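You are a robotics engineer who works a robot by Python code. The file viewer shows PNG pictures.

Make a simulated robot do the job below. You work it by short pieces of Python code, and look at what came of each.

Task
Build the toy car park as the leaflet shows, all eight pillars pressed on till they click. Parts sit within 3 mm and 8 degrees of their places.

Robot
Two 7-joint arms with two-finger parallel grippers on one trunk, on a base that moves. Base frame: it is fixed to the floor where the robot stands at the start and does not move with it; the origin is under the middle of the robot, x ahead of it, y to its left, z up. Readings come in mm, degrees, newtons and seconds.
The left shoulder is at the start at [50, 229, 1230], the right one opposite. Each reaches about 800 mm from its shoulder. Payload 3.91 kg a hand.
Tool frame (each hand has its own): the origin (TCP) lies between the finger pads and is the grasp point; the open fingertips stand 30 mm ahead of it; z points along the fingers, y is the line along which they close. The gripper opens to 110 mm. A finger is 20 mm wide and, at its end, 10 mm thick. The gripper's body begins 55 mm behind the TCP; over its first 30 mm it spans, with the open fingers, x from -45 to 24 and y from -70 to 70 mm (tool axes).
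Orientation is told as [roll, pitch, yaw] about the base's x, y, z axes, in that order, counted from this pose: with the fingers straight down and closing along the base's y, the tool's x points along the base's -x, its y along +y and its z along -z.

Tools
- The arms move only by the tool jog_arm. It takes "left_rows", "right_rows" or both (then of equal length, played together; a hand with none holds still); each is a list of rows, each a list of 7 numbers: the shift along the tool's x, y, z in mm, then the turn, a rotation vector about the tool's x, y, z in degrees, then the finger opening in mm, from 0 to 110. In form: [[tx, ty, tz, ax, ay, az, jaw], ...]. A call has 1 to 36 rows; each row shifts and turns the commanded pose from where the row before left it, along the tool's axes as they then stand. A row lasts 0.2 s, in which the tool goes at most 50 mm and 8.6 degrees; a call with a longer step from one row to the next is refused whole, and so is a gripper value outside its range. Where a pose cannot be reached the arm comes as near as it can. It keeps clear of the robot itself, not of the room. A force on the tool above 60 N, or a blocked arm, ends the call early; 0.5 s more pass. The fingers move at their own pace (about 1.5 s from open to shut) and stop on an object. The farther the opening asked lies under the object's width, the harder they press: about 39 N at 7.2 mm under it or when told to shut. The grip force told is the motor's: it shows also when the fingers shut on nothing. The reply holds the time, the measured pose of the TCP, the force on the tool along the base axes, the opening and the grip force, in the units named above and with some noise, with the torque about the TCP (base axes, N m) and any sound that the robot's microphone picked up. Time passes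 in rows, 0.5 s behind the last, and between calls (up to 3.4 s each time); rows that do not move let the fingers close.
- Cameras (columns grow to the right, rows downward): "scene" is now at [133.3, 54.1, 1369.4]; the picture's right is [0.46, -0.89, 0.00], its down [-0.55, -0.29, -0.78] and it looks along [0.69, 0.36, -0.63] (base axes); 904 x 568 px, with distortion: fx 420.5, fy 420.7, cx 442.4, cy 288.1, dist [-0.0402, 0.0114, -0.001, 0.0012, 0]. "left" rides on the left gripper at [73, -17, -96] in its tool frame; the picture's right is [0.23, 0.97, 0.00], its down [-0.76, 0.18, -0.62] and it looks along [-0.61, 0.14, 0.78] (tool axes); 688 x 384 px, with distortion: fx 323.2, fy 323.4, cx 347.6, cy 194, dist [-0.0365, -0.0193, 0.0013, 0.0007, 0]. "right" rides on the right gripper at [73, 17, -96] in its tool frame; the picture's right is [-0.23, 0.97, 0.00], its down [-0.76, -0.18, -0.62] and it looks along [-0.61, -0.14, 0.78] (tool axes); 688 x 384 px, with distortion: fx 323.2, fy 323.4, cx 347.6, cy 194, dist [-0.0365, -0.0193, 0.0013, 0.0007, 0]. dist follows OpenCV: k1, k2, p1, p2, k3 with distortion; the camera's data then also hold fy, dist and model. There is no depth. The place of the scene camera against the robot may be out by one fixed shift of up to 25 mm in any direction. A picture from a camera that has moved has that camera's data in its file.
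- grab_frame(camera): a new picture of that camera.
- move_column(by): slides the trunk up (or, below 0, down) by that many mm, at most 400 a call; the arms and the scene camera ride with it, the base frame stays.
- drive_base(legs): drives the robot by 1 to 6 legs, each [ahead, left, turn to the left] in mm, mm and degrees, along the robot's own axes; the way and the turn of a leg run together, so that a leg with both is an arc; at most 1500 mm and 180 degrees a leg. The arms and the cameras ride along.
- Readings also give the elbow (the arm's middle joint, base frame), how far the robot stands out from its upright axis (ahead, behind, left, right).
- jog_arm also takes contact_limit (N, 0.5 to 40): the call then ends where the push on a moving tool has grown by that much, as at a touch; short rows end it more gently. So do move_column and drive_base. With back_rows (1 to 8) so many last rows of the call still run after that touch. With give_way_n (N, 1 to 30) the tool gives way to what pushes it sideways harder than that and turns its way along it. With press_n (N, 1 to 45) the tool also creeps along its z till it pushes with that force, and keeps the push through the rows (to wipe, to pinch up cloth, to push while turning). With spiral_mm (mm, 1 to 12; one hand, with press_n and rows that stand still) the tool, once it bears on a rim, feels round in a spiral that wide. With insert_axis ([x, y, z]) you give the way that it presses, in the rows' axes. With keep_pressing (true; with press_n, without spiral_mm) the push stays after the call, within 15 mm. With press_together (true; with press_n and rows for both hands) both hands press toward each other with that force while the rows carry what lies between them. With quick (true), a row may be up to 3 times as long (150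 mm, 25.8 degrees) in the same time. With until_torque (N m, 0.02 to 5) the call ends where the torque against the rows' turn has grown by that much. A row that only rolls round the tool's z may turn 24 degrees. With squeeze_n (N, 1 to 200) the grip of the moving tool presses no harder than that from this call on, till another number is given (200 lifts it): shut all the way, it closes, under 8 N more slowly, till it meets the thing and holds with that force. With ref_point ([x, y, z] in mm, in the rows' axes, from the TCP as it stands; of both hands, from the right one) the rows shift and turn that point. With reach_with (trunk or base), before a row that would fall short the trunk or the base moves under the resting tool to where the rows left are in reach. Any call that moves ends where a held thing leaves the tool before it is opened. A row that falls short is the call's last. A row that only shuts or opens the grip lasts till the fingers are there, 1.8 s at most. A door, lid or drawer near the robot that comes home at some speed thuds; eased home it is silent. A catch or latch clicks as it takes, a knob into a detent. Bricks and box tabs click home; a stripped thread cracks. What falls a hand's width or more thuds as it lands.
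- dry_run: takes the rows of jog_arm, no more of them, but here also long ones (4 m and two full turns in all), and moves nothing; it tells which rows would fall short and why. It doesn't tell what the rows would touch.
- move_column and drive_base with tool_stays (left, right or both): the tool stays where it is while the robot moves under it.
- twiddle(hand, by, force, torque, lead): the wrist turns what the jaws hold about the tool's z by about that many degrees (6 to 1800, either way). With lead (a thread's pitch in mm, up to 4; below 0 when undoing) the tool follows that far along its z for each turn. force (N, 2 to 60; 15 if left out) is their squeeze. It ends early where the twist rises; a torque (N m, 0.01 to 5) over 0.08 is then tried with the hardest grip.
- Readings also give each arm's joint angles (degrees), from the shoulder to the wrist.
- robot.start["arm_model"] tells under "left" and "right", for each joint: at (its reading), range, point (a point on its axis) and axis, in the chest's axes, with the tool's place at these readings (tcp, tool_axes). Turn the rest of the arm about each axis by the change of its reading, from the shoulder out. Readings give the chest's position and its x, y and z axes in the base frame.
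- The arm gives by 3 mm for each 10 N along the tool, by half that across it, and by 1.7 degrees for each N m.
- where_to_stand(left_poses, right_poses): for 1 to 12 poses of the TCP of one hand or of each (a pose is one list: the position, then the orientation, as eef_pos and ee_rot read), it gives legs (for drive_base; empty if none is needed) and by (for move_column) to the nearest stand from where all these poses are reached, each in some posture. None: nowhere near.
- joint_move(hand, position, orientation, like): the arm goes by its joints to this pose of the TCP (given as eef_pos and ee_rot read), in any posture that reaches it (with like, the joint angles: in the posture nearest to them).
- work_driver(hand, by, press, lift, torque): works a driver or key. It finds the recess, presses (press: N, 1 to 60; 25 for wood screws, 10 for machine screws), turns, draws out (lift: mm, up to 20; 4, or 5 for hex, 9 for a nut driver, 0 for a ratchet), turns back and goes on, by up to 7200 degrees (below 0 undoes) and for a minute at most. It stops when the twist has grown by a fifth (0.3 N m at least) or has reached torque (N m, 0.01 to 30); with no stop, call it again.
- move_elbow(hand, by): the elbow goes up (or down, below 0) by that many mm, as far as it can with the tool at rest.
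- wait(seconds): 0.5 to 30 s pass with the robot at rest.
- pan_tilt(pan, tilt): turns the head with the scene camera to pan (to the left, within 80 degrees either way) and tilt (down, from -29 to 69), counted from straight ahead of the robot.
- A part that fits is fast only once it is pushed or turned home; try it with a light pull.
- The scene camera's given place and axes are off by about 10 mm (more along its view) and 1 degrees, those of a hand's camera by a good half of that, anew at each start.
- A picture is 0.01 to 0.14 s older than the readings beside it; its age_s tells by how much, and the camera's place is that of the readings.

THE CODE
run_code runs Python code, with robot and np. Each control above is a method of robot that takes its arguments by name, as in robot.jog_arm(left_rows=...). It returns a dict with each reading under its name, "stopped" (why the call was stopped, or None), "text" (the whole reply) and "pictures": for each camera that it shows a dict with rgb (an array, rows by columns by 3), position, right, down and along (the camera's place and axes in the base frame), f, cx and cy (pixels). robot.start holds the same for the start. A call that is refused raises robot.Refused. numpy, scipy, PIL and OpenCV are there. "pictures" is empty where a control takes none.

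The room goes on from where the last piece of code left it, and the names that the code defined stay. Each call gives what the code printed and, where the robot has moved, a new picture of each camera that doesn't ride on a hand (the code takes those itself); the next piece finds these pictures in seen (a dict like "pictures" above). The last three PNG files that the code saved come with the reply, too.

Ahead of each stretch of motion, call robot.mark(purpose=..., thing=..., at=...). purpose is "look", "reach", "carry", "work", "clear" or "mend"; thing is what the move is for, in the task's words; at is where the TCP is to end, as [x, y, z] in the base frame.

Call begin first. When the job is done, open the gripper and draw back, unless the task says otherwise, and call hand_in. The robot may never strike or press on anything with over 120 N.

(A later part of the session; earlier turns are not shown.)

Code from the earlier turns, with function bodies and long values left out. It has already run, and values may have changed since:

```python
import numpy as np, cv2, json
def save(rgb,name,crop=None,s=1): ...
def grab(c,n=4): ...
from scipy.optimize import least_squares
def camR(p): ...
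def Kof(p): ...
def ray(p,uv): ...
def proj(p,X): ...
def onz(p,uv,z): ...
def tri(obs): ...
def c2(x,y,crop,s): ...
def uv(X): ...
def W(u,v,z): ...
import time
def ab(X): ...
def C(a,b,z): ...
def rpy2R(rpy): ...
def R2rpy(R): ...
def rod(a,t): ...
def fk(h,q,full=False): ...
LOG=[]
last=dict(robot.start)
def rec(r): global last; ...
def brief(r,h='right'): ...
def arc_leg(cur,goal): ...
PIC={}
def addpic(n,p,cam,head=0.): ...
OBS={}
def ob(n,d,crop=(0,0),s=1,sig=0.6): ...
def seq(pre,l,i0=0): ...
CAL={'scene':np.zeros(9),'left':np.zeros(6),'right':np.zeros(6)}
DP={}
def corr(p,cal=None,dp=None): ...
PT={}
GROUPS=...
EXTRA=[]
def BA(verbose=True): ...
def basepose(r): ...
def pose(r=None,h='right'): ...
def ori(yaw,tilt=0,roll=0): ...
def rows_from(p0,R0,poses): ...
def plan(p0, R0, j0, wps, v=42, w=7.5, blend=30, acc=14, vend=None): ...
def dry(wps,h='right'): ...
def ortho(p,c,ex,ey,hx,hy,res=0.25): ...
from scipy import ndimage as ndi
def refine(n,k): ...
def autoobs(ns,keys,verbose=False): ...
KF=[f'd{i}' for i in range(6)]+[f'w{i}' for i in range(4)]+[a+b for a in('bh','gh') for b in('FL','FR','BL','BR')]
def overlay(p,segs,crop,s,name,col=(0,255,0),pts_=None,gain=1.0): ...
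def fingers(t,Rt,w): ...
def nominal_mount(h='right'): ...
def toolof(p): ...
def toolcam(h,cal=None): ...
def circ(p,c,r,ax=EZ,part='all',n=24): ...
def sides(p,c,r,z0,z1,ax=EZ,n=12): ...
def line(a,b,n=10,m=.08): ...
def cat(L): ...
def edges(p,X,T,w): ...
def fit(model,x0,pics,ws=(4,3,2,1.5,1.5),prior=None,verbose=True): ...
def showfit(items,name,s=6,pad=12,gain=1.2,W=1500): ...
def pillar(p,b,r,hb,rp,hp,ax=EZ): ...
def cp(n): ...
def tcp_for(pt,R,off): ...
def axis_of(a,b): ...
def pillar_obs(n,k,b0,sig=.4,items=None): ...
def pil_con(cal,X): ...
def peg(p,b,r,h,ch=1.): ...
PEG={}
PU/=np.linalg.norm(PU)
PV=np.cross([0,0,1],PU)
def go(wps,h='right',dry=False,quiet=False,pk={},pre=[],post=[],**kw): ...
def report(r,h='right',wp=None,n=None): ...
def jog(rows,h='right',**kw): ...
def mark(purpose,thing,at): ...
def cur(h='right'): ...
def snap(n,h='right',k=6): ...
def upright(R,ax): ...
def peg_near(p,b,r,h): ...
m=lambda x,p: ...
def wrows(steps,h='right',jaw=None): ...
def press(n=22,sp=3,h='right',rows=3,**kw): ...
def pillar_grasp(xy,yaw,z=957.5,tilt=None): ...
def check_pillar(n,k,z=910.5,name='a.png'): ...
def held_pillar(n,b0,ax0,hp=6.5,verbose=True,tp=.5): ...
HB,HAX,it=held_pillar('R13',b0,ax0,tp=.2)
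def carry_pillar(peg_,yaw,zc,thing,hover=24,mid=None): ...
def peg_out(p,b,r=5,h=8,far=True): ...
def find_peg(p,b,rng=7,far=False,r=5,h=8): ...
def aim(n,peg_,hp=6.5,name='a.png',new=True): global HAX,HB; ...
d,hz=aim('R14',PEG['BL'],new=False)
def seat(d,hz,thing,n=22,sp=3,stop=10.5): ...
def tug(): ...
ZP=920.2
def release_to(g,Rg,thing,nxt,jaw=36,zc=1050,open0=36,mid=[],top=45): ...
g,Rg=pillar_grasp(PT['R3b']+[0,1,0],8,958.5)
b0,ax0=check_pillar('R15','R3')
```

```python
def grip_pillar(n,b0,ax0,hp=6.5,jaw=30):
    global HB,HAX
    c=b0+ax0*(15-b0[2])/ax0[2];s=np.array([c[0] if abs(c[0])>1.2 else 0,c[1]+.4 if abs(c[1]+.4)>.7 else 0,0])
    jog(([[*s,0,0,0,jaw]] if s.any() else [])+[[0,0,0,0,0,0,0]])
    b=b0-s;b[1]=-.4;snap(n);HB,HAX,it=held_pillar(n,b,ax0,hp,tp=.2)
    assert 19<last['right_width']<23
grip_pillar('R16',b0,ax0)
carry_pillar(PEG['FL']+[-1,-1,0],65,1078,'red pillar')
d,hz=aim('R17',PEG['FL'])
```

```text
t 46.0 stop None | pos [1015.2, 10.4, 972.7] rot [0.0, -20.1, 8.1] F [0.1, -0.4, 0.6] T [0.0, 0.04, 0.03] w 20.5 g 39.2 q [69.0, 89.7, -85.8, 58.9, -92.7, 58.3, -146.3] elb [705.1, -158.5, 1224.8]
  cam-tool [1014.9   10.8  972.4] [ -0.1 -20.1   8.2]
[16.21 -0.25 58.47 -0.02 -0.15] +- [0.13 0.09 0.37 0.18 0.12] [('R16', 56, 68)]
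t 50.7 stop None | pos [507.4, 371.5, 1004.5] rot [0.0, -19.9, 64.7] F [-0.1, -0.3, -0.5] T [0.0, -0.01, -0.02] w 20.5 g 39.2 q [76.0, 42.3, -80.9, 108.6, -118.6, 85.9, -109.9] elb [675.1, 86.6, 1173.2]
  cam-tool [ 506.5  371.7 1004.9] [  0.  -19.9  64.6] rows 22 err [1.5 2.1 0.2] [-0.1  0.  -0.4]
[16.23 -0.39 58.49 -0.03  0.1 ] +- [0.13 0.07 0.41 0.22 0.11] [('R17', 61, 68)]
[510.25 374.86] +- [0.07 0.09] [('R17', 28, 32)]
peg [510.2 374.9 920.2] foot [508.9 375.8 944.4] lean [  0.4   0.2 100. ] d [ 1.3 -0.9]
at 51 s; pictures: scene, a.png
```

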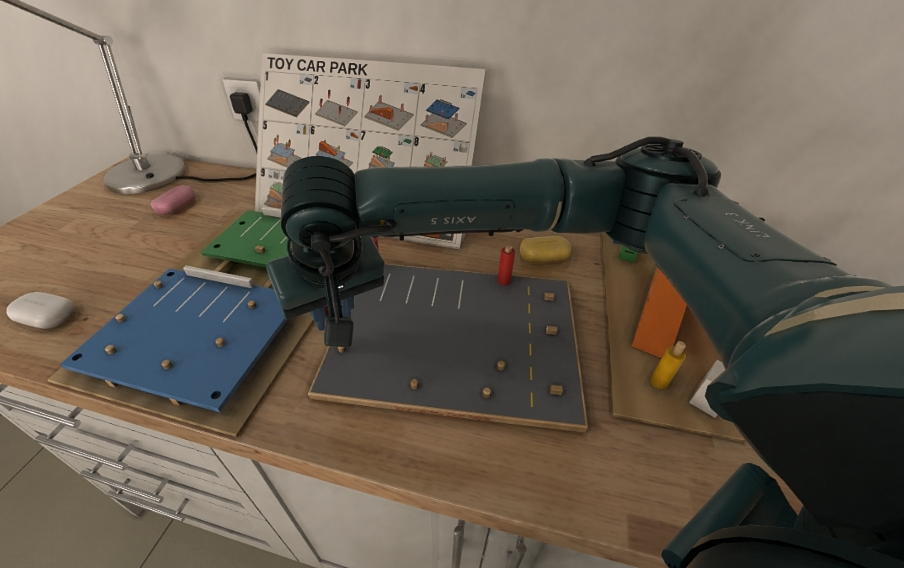

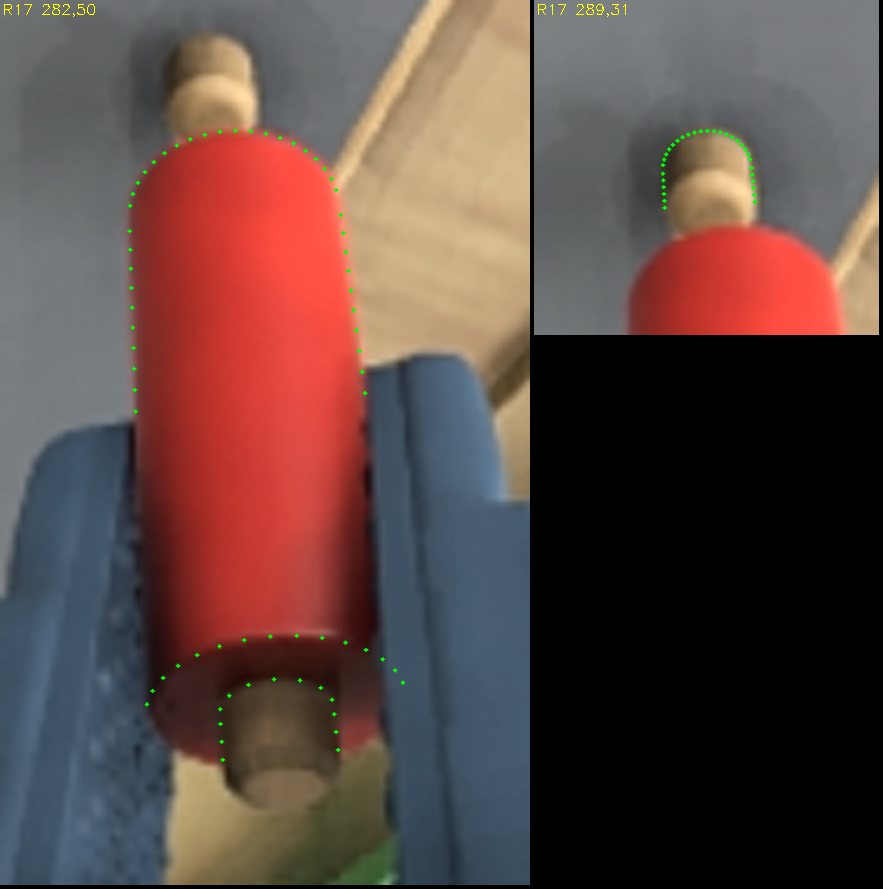

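```python
save(PIC['R17']['rgb'][::-1,::-1],'b.png',None,2)
r=seat(d,hz,'red pillar')
assert 'snap' in r['text']
assert tug()
g,Rg=pillar_grasp(PT['R2b']+[0,.5,0],8,960)
t,Rt=cur();mark('clear','red pillar',[t[0],t[1],1050]);jog([[0,0,0,0,0,0,36]])
mark('reach','red pillar',g)
go([(np.array([t[0],t[1],1052]),Rt,36),(np.array([g[0]-20,g[1]+15,1052]),Rg,32),(g+[0,0,50],Rg,32)],pk=dict(v=44,blend=22,vend=7))
b0,ax0=check_pillar('R18','R2')
```

```text
t 51.8 stop None | pos [508.5, 370.9, 991.8] rot [0.0, -19.9, 64.7] F [0.1, 0.2, 0.2] T [-0.02, 0.02, 0.02] w 20.5 g 38.6 q [74.7, 42.5, -81.8, 108.3, -120.0, 84.4, -110.0] elb [671.6, 84.8, 1167.1]
  cam-tool [508.6 371.1 992.5] [  0.  -19.9  64.7]
t 54.0 stop stopped in row 3 (right hand): it sank and bears again, or is held from two sides; the commanded pose is now the measured one | pos [508.1, 370.1, 980.6] rot [-0.1, -20.1, 64.7] F [-0.5, -0.4, 2.0] T [-0.05, 0.05, 0.0] w 20.5 g 38.7 q [73.6, 42.3, -82.5, 107.8, -121.5, 83.2, -109.8] elb [671.7, 83.2, 1164.1]
  cam-tool [507.9 370.8 980.4] [ -0.1 -20.1  64.8]
   ['the right tool went since the first touch: [-0.3, 0.1, -0.8]', 'heard: snap', 'stopped in row 3 (right hand): it sank and bears again, or is held from two sides; the commanded pose is now the measured one']
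foot [510.5 375.  919.9]
t 55.4 stop None | pos [507.8, 371.4, 982.7] rot [0.1, -20.2, 64.6] F [0.1, 0.9, -4.6] T [0.13, 0.12, -0.07] w 20.5 g 39.0 q [73.7, 42.4, -82.4, 107.9, -121.5, 83.2, -109.7] elb [672.6, 84.6, 1163.7]
  cam-tool [508.2 371.8 982.1] [  0.1 -20.2  64.7]
rose 1.7165890010140856
t 56.5 stop None | pos [508.2, 371.2, 981.5] rot [0.0, -20.2, 64.6] F [0.1, 0.3, 0.2] T [0.0, 0.01, -0.02] w 35.7 g 0.1 q [73.8, 42.4, -82.4, 107.8, -121.4, 83.3, -109.7] elb [672.6, 84.6, 1163.7]
  cam-tool [508.  371.6 982.2] [ -0.  -20.2  64.7]
t 61.2 stop None | pos [999.1, -42.4, 1025.8] rot [-0.1, -19.9, 8.0] F [0.3, -0.4, -0.5] T [0.01, 0.01, -0.01] w 31.8 g 0.0 q [72.6, 101.1, -82.5, 68.4, -93.6, 65.0, -148.9] elb [684.1, -212.4, 1245.1]
  cam-tool [ 999.2  -42.5 1026.2] [ -0.1 -19.9   8.1] rows 21 err [-1.   0.6  2.1] [-0.1  0.1  0.1]
[1005.15  -42.21  909.49] +- [1.04 0.15 1.27] [('R18', 14, 74)]
foot in tool [ 34.2  -0.3 111.8] axis at z=15 [-0.8 -0.5 15. ]
at 61 s; pictures: scene, b.png, a.png
```

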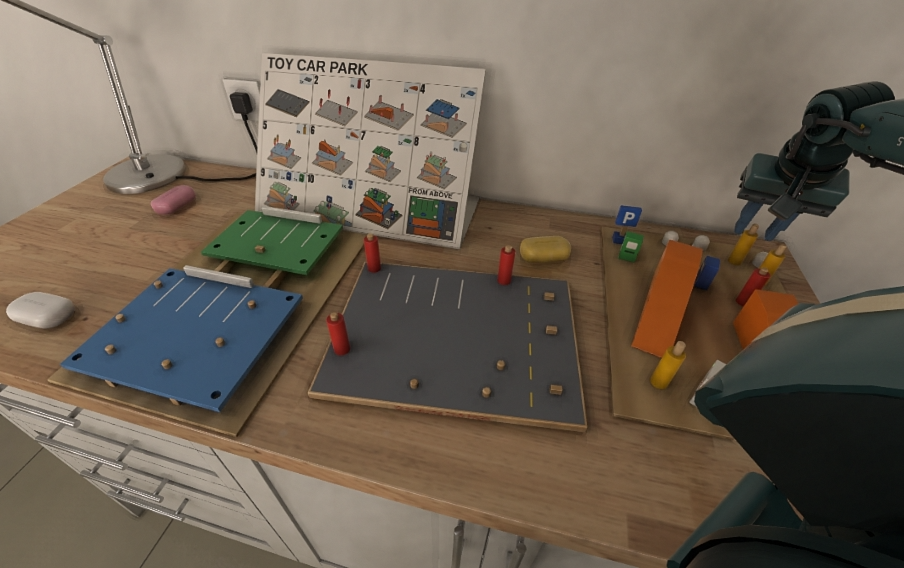

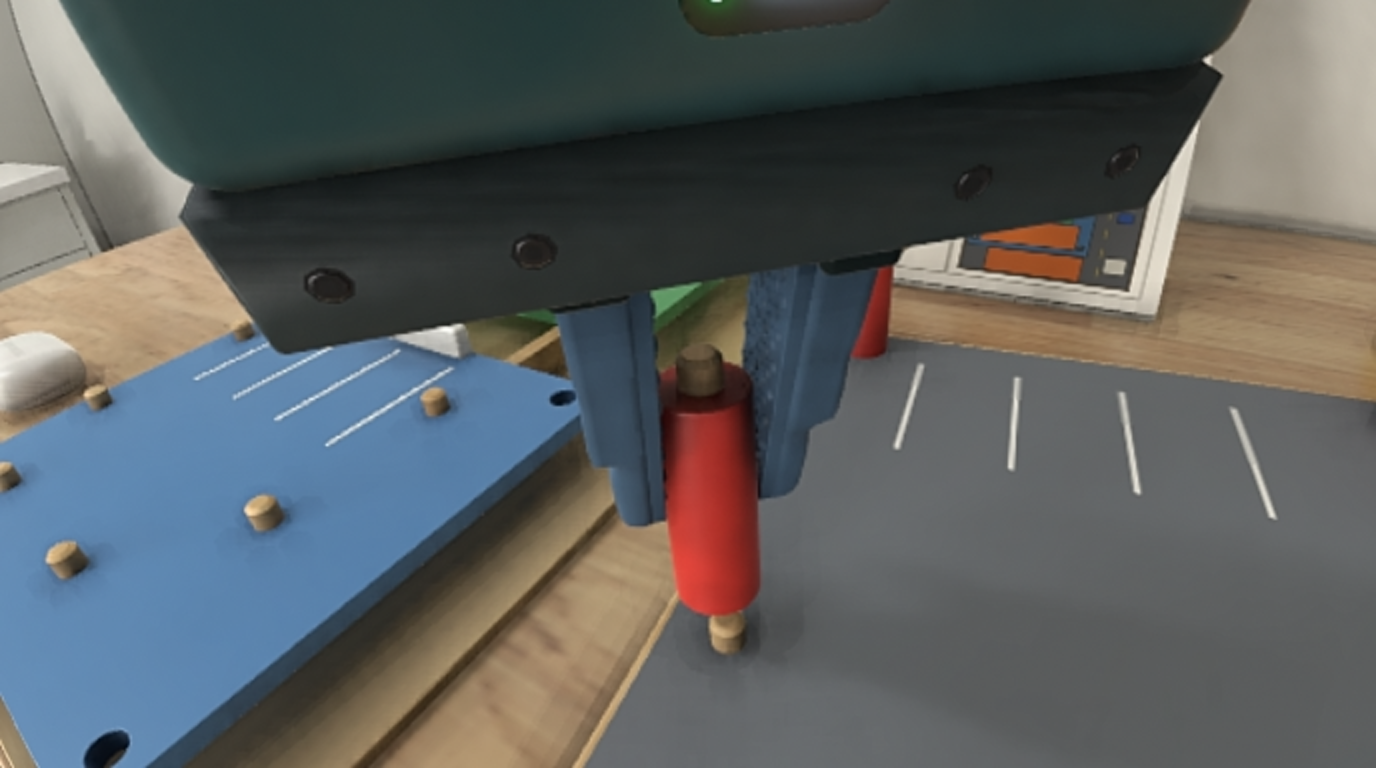

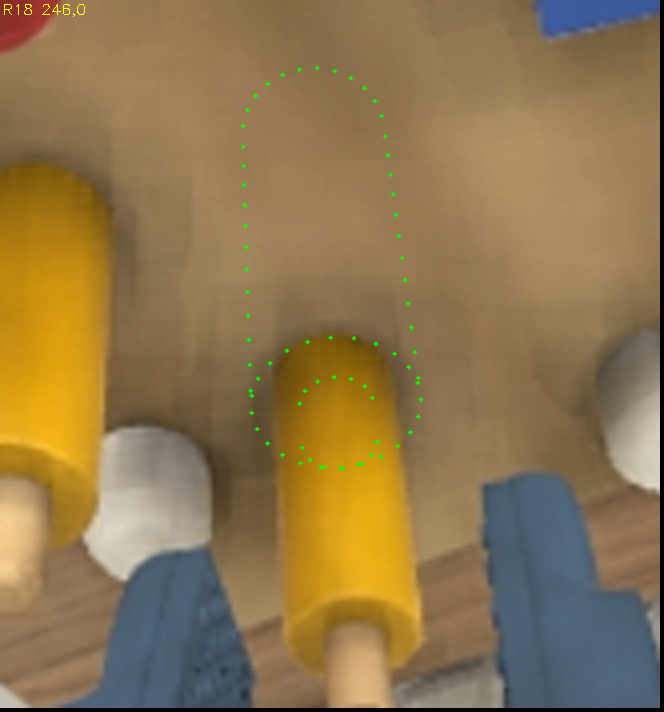

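```python
S6=snap('S6','scene',8)
save(S6['rgb'],'a.png',(600,180,830,380),6)
save(PIC['R18']['rgb'],'b.png',None,2)
save(np.hstack([PIC['R15']['rgb'],PIC['R16']['rgb']]),'c.png',None,1)
for L in LOG[-9:]: print(L['time'],[l for l in L['text'].split('\n') if not l.startswith(('left_','right_','time','trunk travel','robot x','stands','chest','head','right joints allow'))])
```

```text
40.7 []
45.3 []
46.0 []
50.7 []
51.8 []
54.0 ['the right tool went since the first touch: [-0.3, 0.1, -0.8]', 'heard: snap', 'stopped in row 3 (right hand): it sank and bears again, or is held from two sides; the commanded pose is now the measured one']
55.4 []
56.5 []
61.2 []
at 61 s; pictures: a.png, b.png, c.png
```

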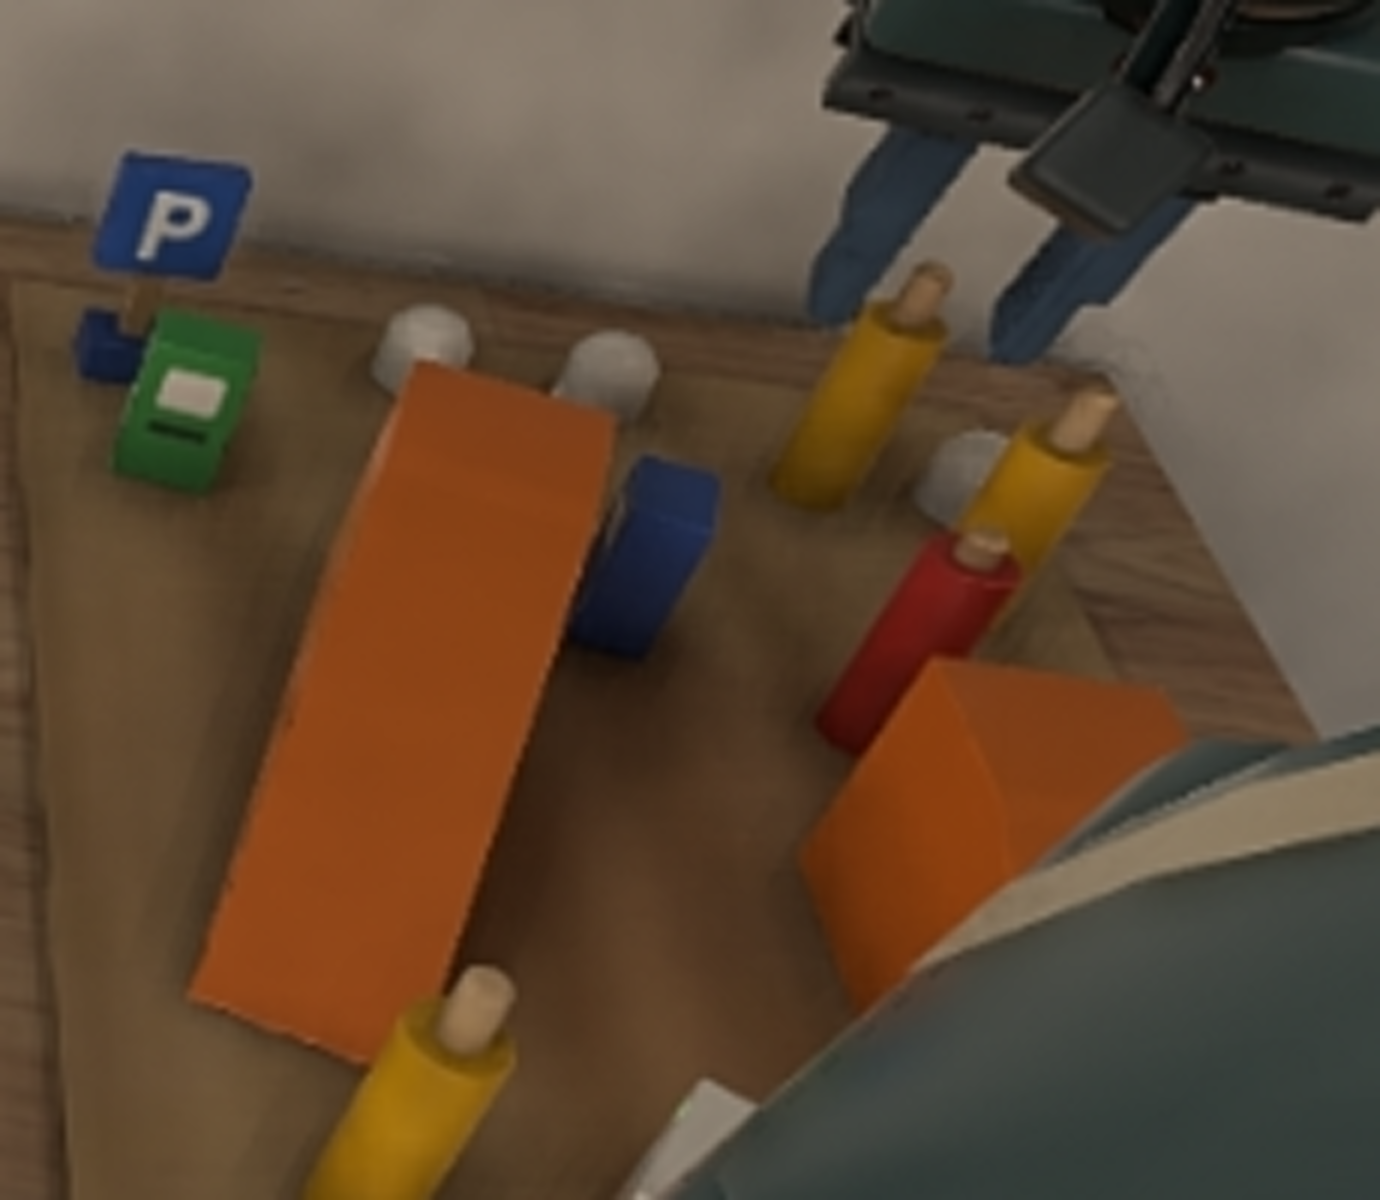

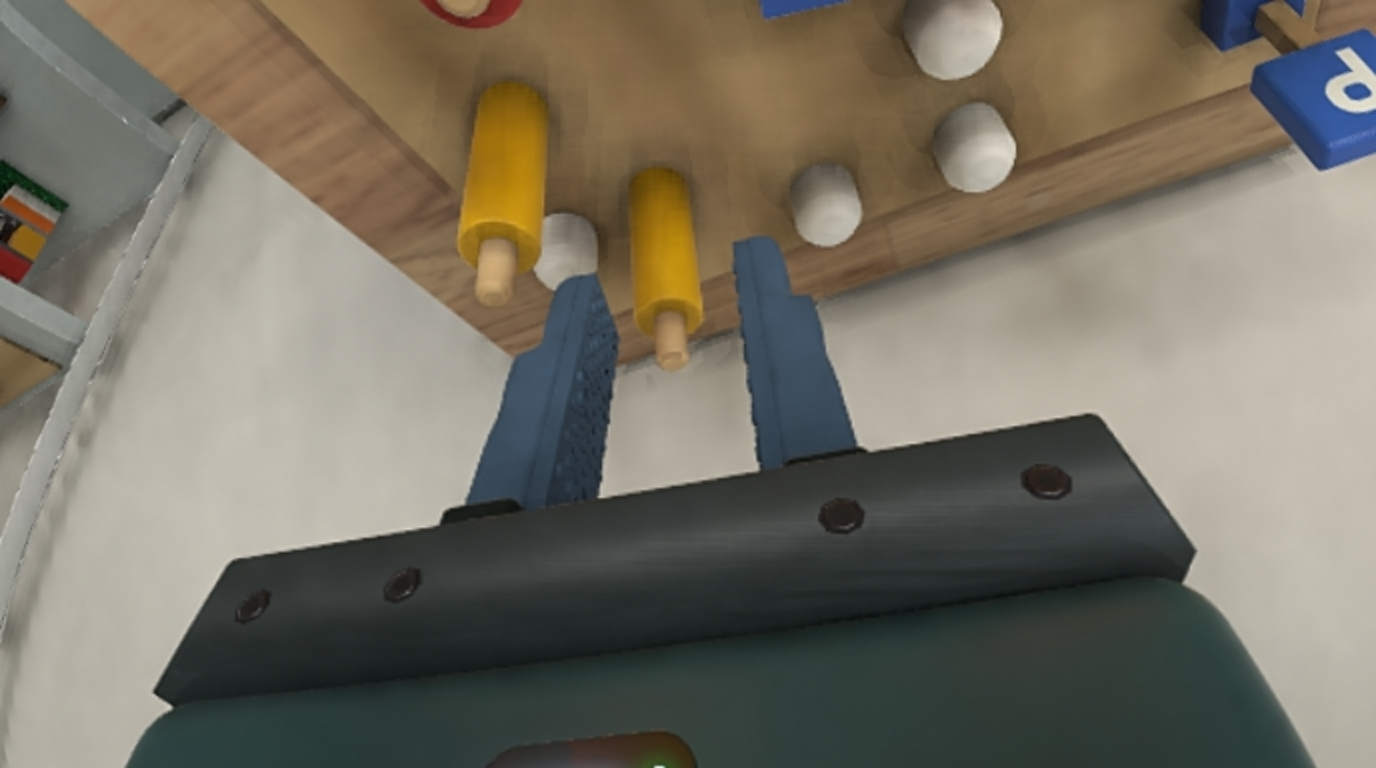

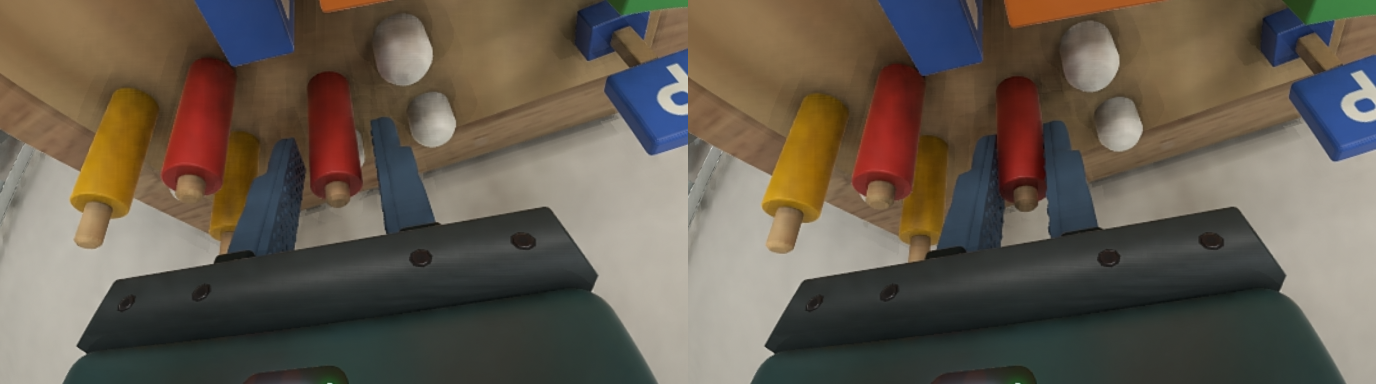

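```python
ps=cp('S6');ph=cp('R18')
cc=(600,180)
top=tri([(ps,c2(985,543,cc,6)),(ph,c2(466,2,(0,0),2))]);print(top, onz(ps,c2(985,543,cc,6),978))
m=lambda x,p:pillar(p,np.array([x[0],x[1],911.3]),11,61,4.8,6.5)
x=fit(m,top[0][:2],[ps,ph],ws=(4,3,2,1.5));print(x)
items=[(p,m(x,p)[0]) for p in(ps,ph)]
for k in['Y2','Y3']:
    mm=lambda x,p:pillar(p,np.array([x[0],x[1],911.3]),11,61,4.8,15.5)
    y=fit(mm,PT[k+'b'][:2] if k+'b' in PT else PT[k][:2],[ph],ws=(5,3,2,1.5));items.append((ph,mm(y,ph)[0]));PT[k+'b']=np.array([*y,911.3])
showfit(items,'a.png',s=5)
R2N=x
# ramp corners
p4,p5,p6=cp('R4'),cp('R5'),cp('R6')
print('rampB back right top',tri([(p4,c2(361,175,(0,0),2)),(p5,c2(345,107,(0,0),2)),(p6,c2(221,286,(0,0),2)),(ps,c2(1163,688,cc,6))]))
print('rampB back left top',tri([(p4,c2(500,95,(0,0),2)),(p6,c2(514,122,(0,0),2)),(ps,c2(935,657,cc,6))]))
print('rampA back right top',tri([(p4,c2(796,242,(0,0),2)),(p5,c2(955,187,(0,0),2)),(p6,c2(1051,347,(0,0),2)),(ps,c2(617,413,cc,6))]))
print('rampA back left top',tri([(p5,c2(1164,157,(0,0),2)),(p6,c2(1318,307,(0,0),2)),(ps,c2(416,359,cc,6))]))
```

```text
(array([947.4, -71.4, 975. ]), [np.float64(0.2538775927931912), np.float64(0.2538775927932452)]) [942.2 -70.1 978. ]
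[945.43 -70.76] +- [0.13 0.12] [('S6', 53, 74), ('R18', 3, 74)]
[945.4 -70.8]
[1013.56  -87.28] +- [0.08 0.05] [('R18', 56, 74)]
[1052.7   -45.18] +- [0.09 0.06] [('R18', 55, 74)]
rampB back right top (array([ 902.9, -110.3,  979.9]), [np.float64(0.26589565144975774), np.float64(1.0699256023517436), np.float64(0.6309717407783909), np.float64(0.8707058043207577)])
rampB back left top (array([885.3, -63.8, 978.8]), [np.float64(0.7437497250800286), np.float64(0.7684116972948091), np.float64(0.08130534415172411)])
rampA back right top (array([942.9,  16.5, 980. ]), [np.float64(0.7006508742468683), np.float64(0.5847006082790953), np.float64(1.0152262564806736), np.float64(0.2321869735269172)])
rampA back left top (array([938.4,  66.4, 980.2]), [np.float64(1.0865671800754704), np.float64(0.732018661964491), np.float64(0.9985259232463177)])
at 61 s; pictures: a.png
```

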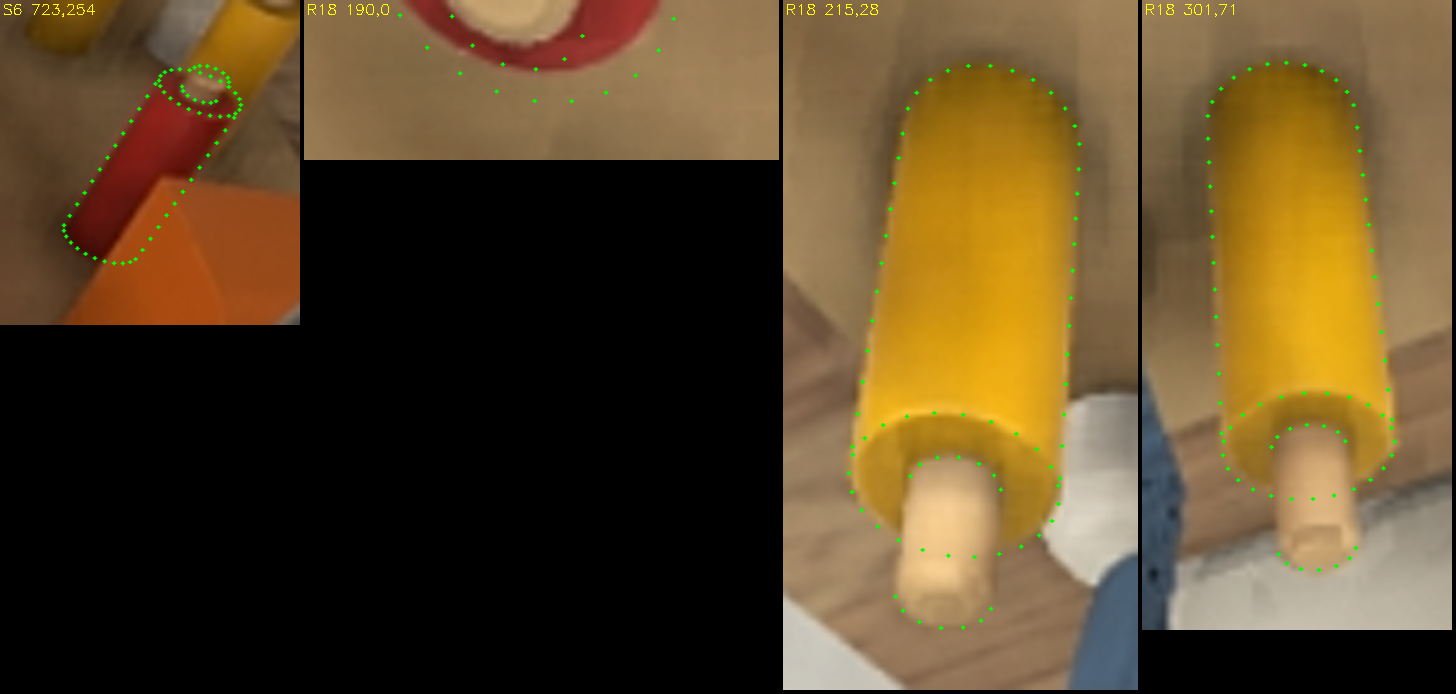

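```python
PT['R2b']=np.array([943.,-70.7,911.3])
for key in [k for k in OBS if k[1] in('R2','R2b','R2t')]: OBS[(key[0],'old'+key[1])]=OBS.pop(key)
g,Rg=pillar_grasp(PT['R2b'],8,959)
mark('reach','red pillar',g)
go([(g+[0,0,48],Rg,36)],pk=dict(v=30,vend=8))
b0,ax0=check_pillar('R19','R2',911.3)
```

```text
t 62.6 stop None | pos [938.6, -71.3, 1021.0] rot [-0.1, -19.9, 8.0] F [-1.4, -1.3, 0.3] T [0.01, -0.04, 0.03] w 35.6 g 0.0 q [73.9, 113.6, -87.7, 88.0, -95.9, 62.0, -140.7] elb [646.9, -266.3, 1262.7]
  cam-tool [ 939.2  -71.4 1021.7] [ -0.1 -19.9   8.1] rows 5 err [1.3 0.  0.6] [-0.1  0.1  0.1]
[945.3  -71.11 910.25] +- [0.24 0.04 0.29] [('R19', 67, 74)]
foot in tool [ 32.3  -0.3 106.9] axis at z=15 [-1.  -0.5 15. ]
at 63 s; pictures: scene, a.png
```

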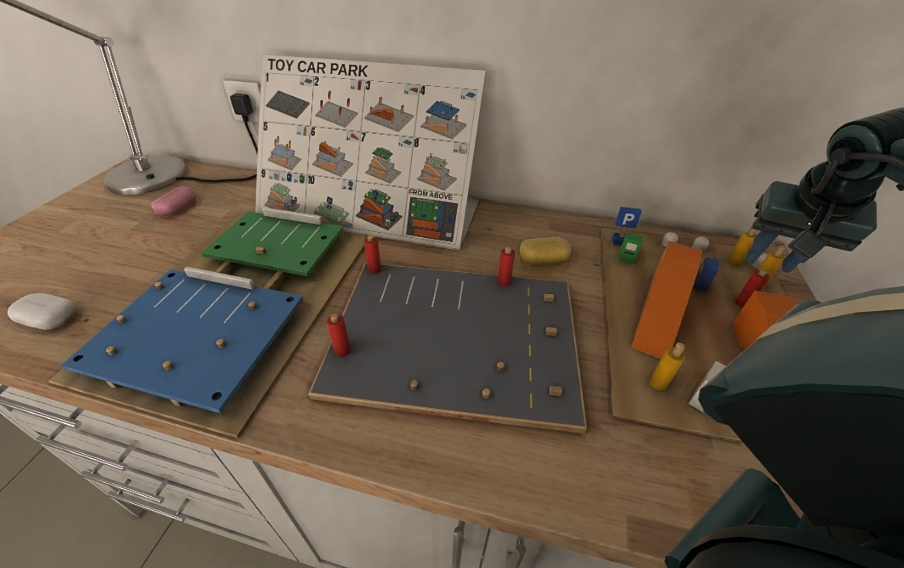

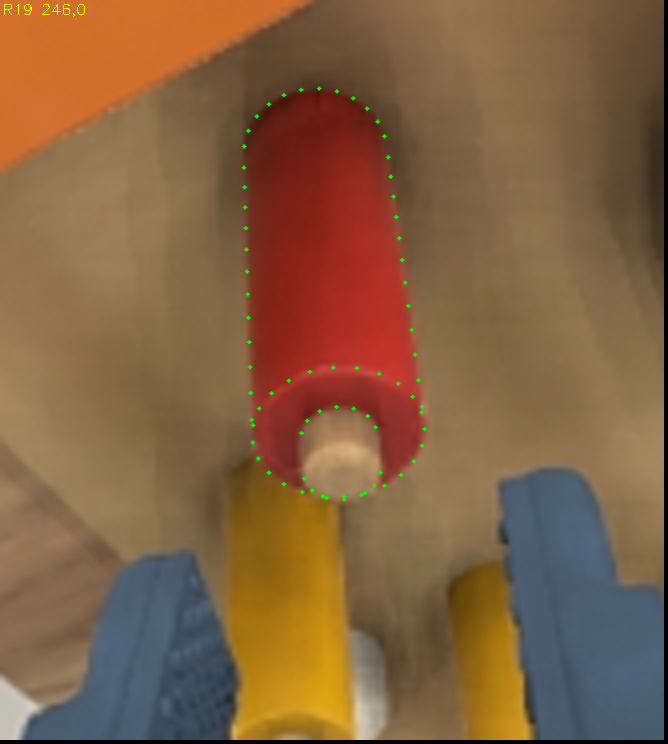

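```python
PT['R2b']=np.array([944.6,-71.1,911.3]);g,Rg=pillar_grasp(PT['R2b'],8,958.5)
go([(g,Rg,36)],pk=dict(v=20,acc=10,vend=6))
b0,ax0=check_pillar('R20','R2',911.3,'b.png')
grip_pillar('R21',b0,ax0)
carry_pillar(PEG['FR'],42,1078,'red pillar')
d,hz=aim('R22',PEG['FR'])
```

```text
t 64.1 stop None | pos [940.3, -73.3, 972.6] rot [0.1, -20.3, 8.0] F [0.1, -0.6, 0.0] T [-0.01, 0.01, -0.01] w 35.6 g 0.0 q [72.0, 111.3, -95.3, 86.3, -95.9, 52.3, -138.6] elb [654.7, -258.1, 1257.9]
  cam-tool [940.1 -72.6 972.8] [  0.1 -20.3   8.1] rows 5 err [ 0.5 -0.8  0.2] [ 0.1 -0.3  0.1]
[945.2  -70.98 911.93] +- [0.4  0.04 0.26] [('R20', 45, 74)]
foot in tool [16.1  0.8 58.9] axis at z=15 [-0.1  0.9 15. ]
t 64.7 stop None | pos [938.5, -70.7, 971.8] rot [0.0, -20.3, 7.7] F [-1.0, 0.4, 0.6] T [-0.03, 0.0, 0.0] w 20.4 g 39.2 q [71.9, 111.1, -95.2, 86.4, -96.1, 52.4, -137.9] elb [654.3, -255.2, 1258.3]
  cam-tool [938.7 -70.6 972.3] [  0.1 -20.3   7.7]
[14.94 -0.77 60.12 -0.01 -0.2 ] +- [0.29 0.1  0.48 0.19 0.15] [('R21', 39, 68)]
t 68.6 stop None | pos [601.6, 178.6, 1007.5] rot [0.1, -19.9, 42.2] F [0.2, -1.2, 0.2] T [0.01, 0.03, 0.01] w 20.3 g 38.4 q [65.0, 81.9, -74.8, 138.9, -119.3, 84.3, -94.6] elb [713.5, -121.1, 1205.2]
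  cam-tool [ 601.7  178.2 1007.6] [  0.1 -19.9  42.3] rows 18 err [-0.4  0.1  1.8] [0.  0.1 0.3]
[16.16 -0.56 58.49  0.05  0.39] +- [0.13 0.07 0.41 0.22 0.11] [('R22', 58, 68)]
[607.36 184.45] +- [0.08 0.09] [('R22', 26, 32)]
peg [607.4 184.4 920.2] foot [605.6 181.  947.1] lean [  0.3   0.7 100. ] d [1.8 3.4]
at 69 s; pictures: scene, b.png, a.png
```

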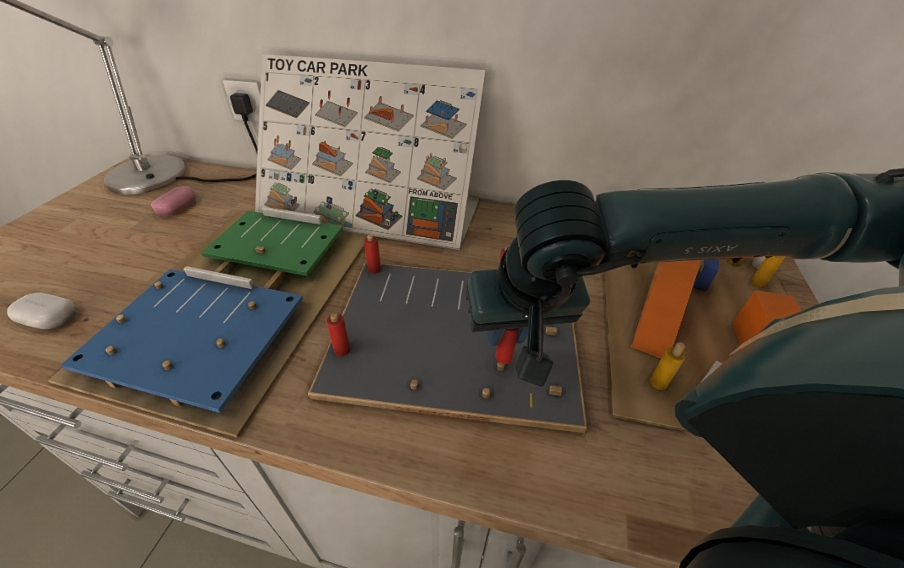

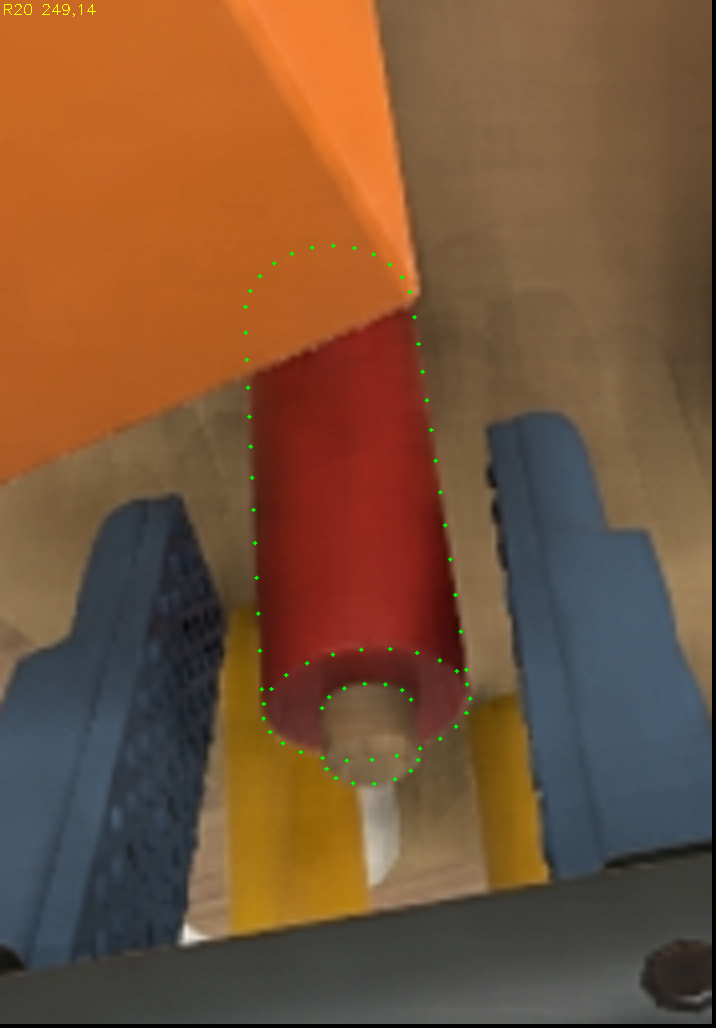

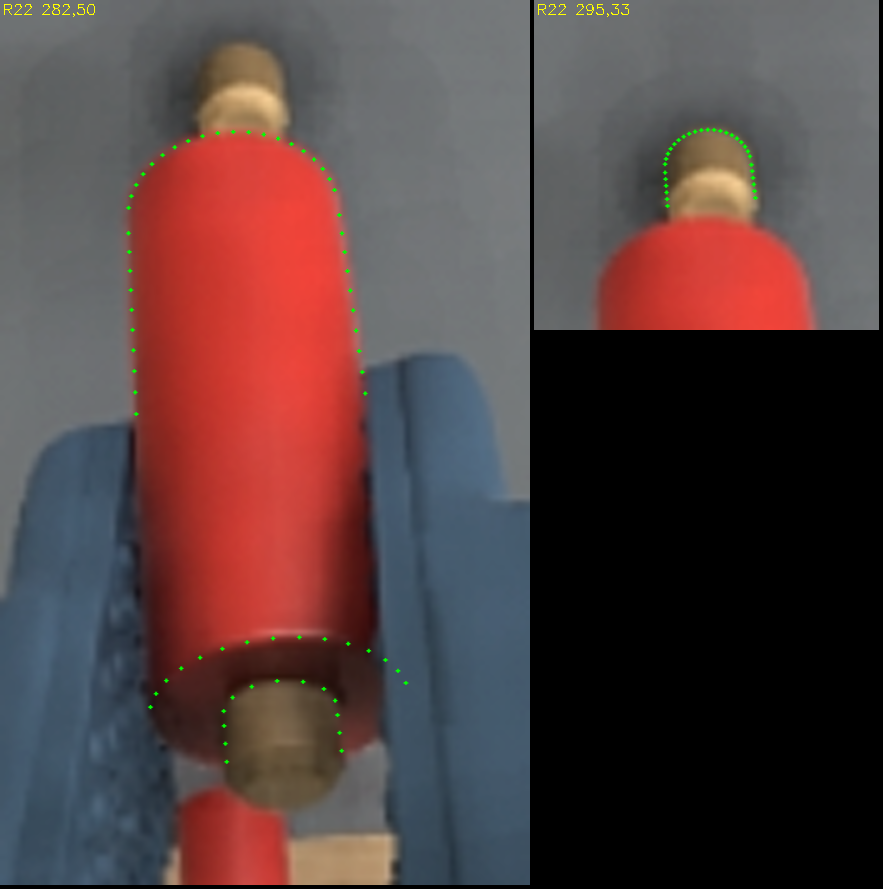

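```python
import inspect
src='''
def BA(verbose=True):
    from scipy.sparse import lil_matrix
    byp={}
    for (n,k),v in OBS.items(): byp.setdefault(k,[]).append(n)
    names=[k for k in byp if len(byp[k])>=2]
    for k in names:
        if k not in PT: PT[k]=tri([(corr(PIC[n]),OBS[(n,k)][:2]) for n in byp[k]])[0]
    pn=sorted({n for (n,k) in OBS if k in names}); idx={k:i for i,k in enumerate(names)}
    per={n:([idx[k] for (m,k) in OBS if m==n and k in idx],np.array([v for (m,k),v in OBS.items() if m==n and k in idx])) for n in pn}
    grp=[[idx[k] for k in names if f(k)] for f in GROUPS.values()]
    x0=np.concatenate([CAL['scene'],CAL['left'],CAL['right']]+[DP.get(n,np.zeros(6)) for n in pn]+[PT[k] for k in names])
    o=21+6*len(pn)
    pri=np.array([[.1,.1,.1,1,1,1] for n in pn])
    def un(x): return {'scene':x[:9],'left':x[9:15],'right':x[15:21]},x[21:o].reshape(-1,6),x[o:].reshape(-1,3)
    cache={}
    def f(x):
        cal,dp,X=un(x);r=[]
        for i,n in enumerate(pn):
            ii,v=per[n];key=(cal[PIC[n]['cam']].tobytes(),dp[i].tobytes(),X[ii].tobytes())
            if cache.get(n,(0,))[0]!=key:
                e=((proj(corr(PIC[n],cal,dp[i]),X[ii])-v[:,:2])/v[:,2:]).ravel();cache[n]=(key,np.sign(e)*np.sqrt(2*4*(np.sqrt(1+e*e/4)-1)))
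            r.append(cache[n][1])
        r+= [cal['scene']/np.array([.8,.8,.8,6,6,10,12,12,12]),cal['left']/np.array([.5,.5,.5,4,4,6]),cal['right']/np.array([.5,.5,.5,4,4,6]),(dp/pri).ravel()]
        for g in grp:
            if len(g)>1: r.append((X[g,2]-X[g,2].mean())/0.1)
        for e in EXTRA: r.append(e(cal,{k:X[i] for k,i in idx.items()}))
        return np.concatenate(r)
    s=least_squares(f,x0,method='lm',xtol=1e-7,ftol=1e-6)
    cal,dp,X=un(s.x);CAL.update({k:v.copy() for k,v in cal.items()})
    for i,n in enumerate(pn): DP[n]=dp[i].copy()
    for k in names: PT[k]=X[idx[k]].copy()
    cov=np.linalg.inv(s.jac.T@s.jac);sd=np.sqrt(np.diag(cov))
    if verbose:
        with np.printoptions(precision=2):
            for k,sl in [('scene',slice(0,9)),('left',slice(9,15)),('right',slice(15,21))]: print(k,CAL[k],'+-',sd[sl])
            for n in pn:
                ii,v=per[n];e=proj(corr(PIC[n]),X[ii])-v[:,:2];en=np.linalg.norm(e,axis=1)
                print(n,len(ii),'rms %.2f'%np.sqrt((en**2).mean()),'dp',DP[n],[(names[ii[j]],float(round(en[j],1))) for j in range(len(ii)) if en[j]>1.5])
    return {k:sd[o+3*i:o+3*i+3] for k,i in idx.items()}
'''
exec(src)
def refine(n,k):
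    p=corr(PIC[n]);c=PT[k]
    if (c-p['position'])@p['along']<30: return None
    hx,hy={'d':(17,8),'w':(36,9),'b':(11,11),'g':(11,11)}[k[0]]
    for it in range(2):
        im,X,ok=ortho(p,c,PU,PV,hx,hy)
        if ok.mean()<.98: return None
        im=im.astype(float)
        s=im[...,0]+im[...,1] if k[0] in 'dw' else -im[...,1]
        bd=np.concatenate([s[0],s[-1],s[:,0],s[:,-1]]);bg=np.median(bd);top=np.percentile(s,99)
        if top-bg<25: return None
        lab,nl=ndi.label(s>bg+.35*(top-bg))
        if nl==0: return None
        sz=ndi.sum(np.ones_like(s),lab,range(1,nl+1));m=lab==np.argmax(sz)+1
        if it==1 and (m[0].any() or m[-1].any() or m[:,0].any() or m[:,-1].any()): return None
        XX=X[m];ext=np.ptp(XX@PU),np.ptp(XX@PV)
        w=np.clip((s-bg)/(top-bg),0,.6)*ndi.binary_dilation(m,iterations=2)
        c=(X*w[...,None]).sum((0,1))/w.sum()
    rng={'d':(19,26,0,6),'w':(58,66,0,7),'b':(8,16,8,15),'g':(8,16,8,15)}[k[0]]
    if not(rng[0]<ext[0]<rng[1] and rng[2]<ext[1]<rng[3]): return None
    return proj(p,c)[0],ext,c
import io,contextlib
def quiet(f,*a,**k):
    with contextlib.redirect_stdout(io.StringIO()): return f(*a,**k)
for key in [k for k in OBS if k[1][0]=='w']: del OBS[key]
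autoobs(['R1','R2','R3','L0','L1','S0','S1','S2','S4','S6','R8','R14','R17','R22'],KF)
for k,ns in {'BR':['R8','R3','R2','R1'],'BL':['R14','R3','R2'],'FL':['R17','R2','L0','L1'],'FR':['R22','R1','R2'],'r1':['R1','R2','L0','L1'],'r2':['R1','R2','L0','L1']}.items():
    for n in ns:
        close=n in('R8','R14','R17','R22');p=cp(n);b=PEG[k].copy()
        if close: x,_=quiet(find_peg,p,b)
        else:
            b[2]=917.3;x=fit(lambda x,p:peg_out(p,np.array([*x,917.3])),b[:2],[p],ws=(2,1.5,1.5),prior=[2,2],verbose=False);x=np.array([*x,917.3])
        OBS[(n,'p'+k)]=(*proj(p,x)[0],.4 if close else .5)
GROUPS['plate']=lambda k:(k[0] in 'dw' and k[1:].isdigit()) or k in['p'+a for a in PEG]
GROUPS['Rt']=lambda k:k in('R1','oldR2','R3','R4')
EXTRA[2:]=[lambda cal,X:np.concatenate([(X['pBR']-[763.6,261.4,920.1]),(X['pBL']-[664.7,453.4,920.7]),(X['pFL']-[510.5,375,919.9])])/1.0]
for n,k in[('R12','R4'),('R15','R3'),('R18','Y2'),('R18','Y3'),('R15','Y2')]: pillar_obs(n,k,PT[k+'b']+([0,2,0] if n=='R12' else 0))
t0=time.time();SD=BA();print(time.time()-t0)
for k in PT: 
    if k in SD and (k[0] in 'pdw' or k[-1]=='b' or 'h' in k): print(k,PT[k])
```

```text
R1 ['d0', 'd1', 'd2', 'd3', 'd4', 'd5', 'w0', 'bhFR', 'bhBR', 'ghFL', 'ghBL']
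R2 ['d1', 'd2', 'd3', 'd4', 'd5', 'bhFR', 'bhBR']
R3 ['d2', 'd3', 'd4', 'd5', 'ghBR']
L0 ['d0', 'd1', 'd2', 'd3', 'd4', 'd5', 'bhFR', 'bhBL', 'bhBR', 'ghFL', 'ghBL']
L1 ['d0', 'd1', 'd2', 'd3', 'd4', 'd5', 'bhFR', 'bhBL', 'bhBR', 'ghFL', 'ghFR', 'ghBL', 'ghBR']
S0 ['d0', 'd1', 'd2', 'd3', 'd4', 'd5', 'bhFL', 'bhFR', 'bhBL', 'bhBR', 'ghFL', 'ghFR', 'ghBL', 'ghBR']
S1 ['d0', 'd1', 'd2', 'd3', 'd4', 'd5', 'bhFL', 'bhFR', 'bhBL', 'bhBR', 'ghFL', 'ghFR', 'ghBL', 'ghBR']
S2 ['d0', 'd1', 'd2', 'd3', 'd4', 'd5', 'bhBR', 'ghFR', 'ghBR']
S4 ['d0', 'd1', 'd2', 'd3', 'd4', 'd5', 'w1', 'bhFL', 'bhFR', 'bhBL', 'bhBR', 'ghFL', 'ghFR', 'ghBL', 'ghBR']
S6 ['d0', 'd1', 'd2', 'd3', 'd4', 'd5', 'bhFL', 'bhFR', 'bhBL', 'bhBR', 'ghFL', 'ghFR', 'ghBL', 'ghBR']
R8 ['d5']
R14 ['ghFL', 'ghFR', 'ghBL', 'ghBR']
R17 ['bhBR']
R22 ['d1', 'd2', 'd3', 'ghFR', 'ghBR']
scene [-0.09  0.07 -0.55  1.43  0.99 -5.46  2.82 -1.78  2.24] +- [0.09 0.08 0.07 1.12 4.64 4.09 1.12 1.07 6.11]
left [ 0.38  0.08  0.21  5.55 -3.2   2.27] +- [0.13 0.11 0.09 1.12 1.35 1.05]
right [ -0.3    0.69   0.5    3.61   2.08 -10.79] +- [0.09 0.07 0.06 0.24 0.29 0.35]
L0 15 rms 0.29 dp [ 0.01  0.02 -0.03 -0.37 -0.23 -0.46] []
L1 16 rms 0.17 dp [-0.   -0.    0.02 -0.21  0.53  0.29] []
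R0 3 rms 0.11 dp [ 0.02 -0.02 -0.   -0.02  0.09  0.2 ] []
R1 23 rms 0.58 dp [-0.02 -0.04  0.04 -0.53  0.47  1.05] [('Y4', 1.7), ('R1', 1.5)]
R12 2 rms 0.12 dp [-0.    0.   -0.02 -0.17 -1.01  0.2 ] []
R14 5 rms 0.13 dp [-0.01 -0.02 -0.01  0.34  0.64 -0.47] []
R15 4 rms 0.20 dp [ 0.02 -0.02  0.    0.2   0.31 -0.13] []
R17 2 rms 0.15 dp [ 0.01  0.02  0.01 -0.83 -0.31  0.02] []
R18 2 rms 0.07 dp [-0.01 -0.01 -0.    0.19 -0.18  0.27] []
R2 13 rms 0.30 dp [ 0.    0.01 -0.   -0.59  0.43  1.12] []
R22 6 rms 0.25 dp [ 0.06  0.03 -0.06 -0.11 -2.15 -0.24] []
R3 17 rms 0.43 dp [-0.05  0.03 -0.01 -0.41  0.63  0.14] []
R4 17 rms 0.51 dp [ 0.04  0.01  0.04 -0.04  0.53 -0.15] [('Y4', 1.5)]
R5 10 rms 0.56 dp [ 0.09  0.04 -0.01  0.12  0.77 -0.97] []
R6 4 rms 0.09 dp [-0.02 -0.01  0.    0.65 -0.55  0.19] []
R8 2 rms 0.17 dp [ 0.    0.02 -0.02 -0.27 -0.19 -0.53] []
S0 23 rms 0.25 dp [ 0.08  0.02  0.09  0.31  2.27 -0.59] []
S1 14 rms 0.15 dp [-0.14 -0.08 -0.1   1.24 -1.95 -0.42] []
S2 25 rms 0.44 dp [ 0.12 -0.05  0.1   0.46  3.64 -0.39] []
S3 12 rms 0.13 dp [-0.04 -0.05  0.01  0.35 -0.53  0.4 ] []
S4 18 rms 0.17 dp [-0.01 -0.01 -0.01  1.   -0.77  0.1 ] []
S6 14 rms 0.27 dp [ 0.01  0.01 -0.08  0.06 -2.09  0.92] []
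5.643620491027832
d0 [585.2 126.9 920. ]
d1 [621.  145.2 920. ]
d2 [657.  163.5 920. ]
d3 [692.7 181.6 920.1]
d4 [728.5 199.9 920.1]
d5 [764.4 218.1 920.1]
bhFL [289.2 641.8 935.1]
bhFR [362.6 439.2 935.1]
bhBR [527.4 499.  935.1]
bhBL [454.1 701.6 935.1]
ghFL [541.5 705.7 935.8]
ghFR [598.6 549.  935.8]
ghBR [668.6 574.5 935.8]
ghBL [611.6 731.3 935.8]
R1b [956.1 -53.  912.6]
R4b [ 971.5 -103.4  912.6]
R3b [1019.4   11.5  912.6]
Y2b [1013.   -87.2  912.6]
Y1b [709.8   2.9 912.5]
oldR2b [1004.9  -42.5  910.9]
pBR [763.  261.5 920.1]
pBL [665.  453.2 920.1]
pFL [509.4 374.7 920.1]
pFR [607.3 182.3 920.1]
pr1 [519.4 256.9 920.1]
pr2 [560.7 176.2 920.1]
at 69 s; pictures: none, as the robot has not moved
```

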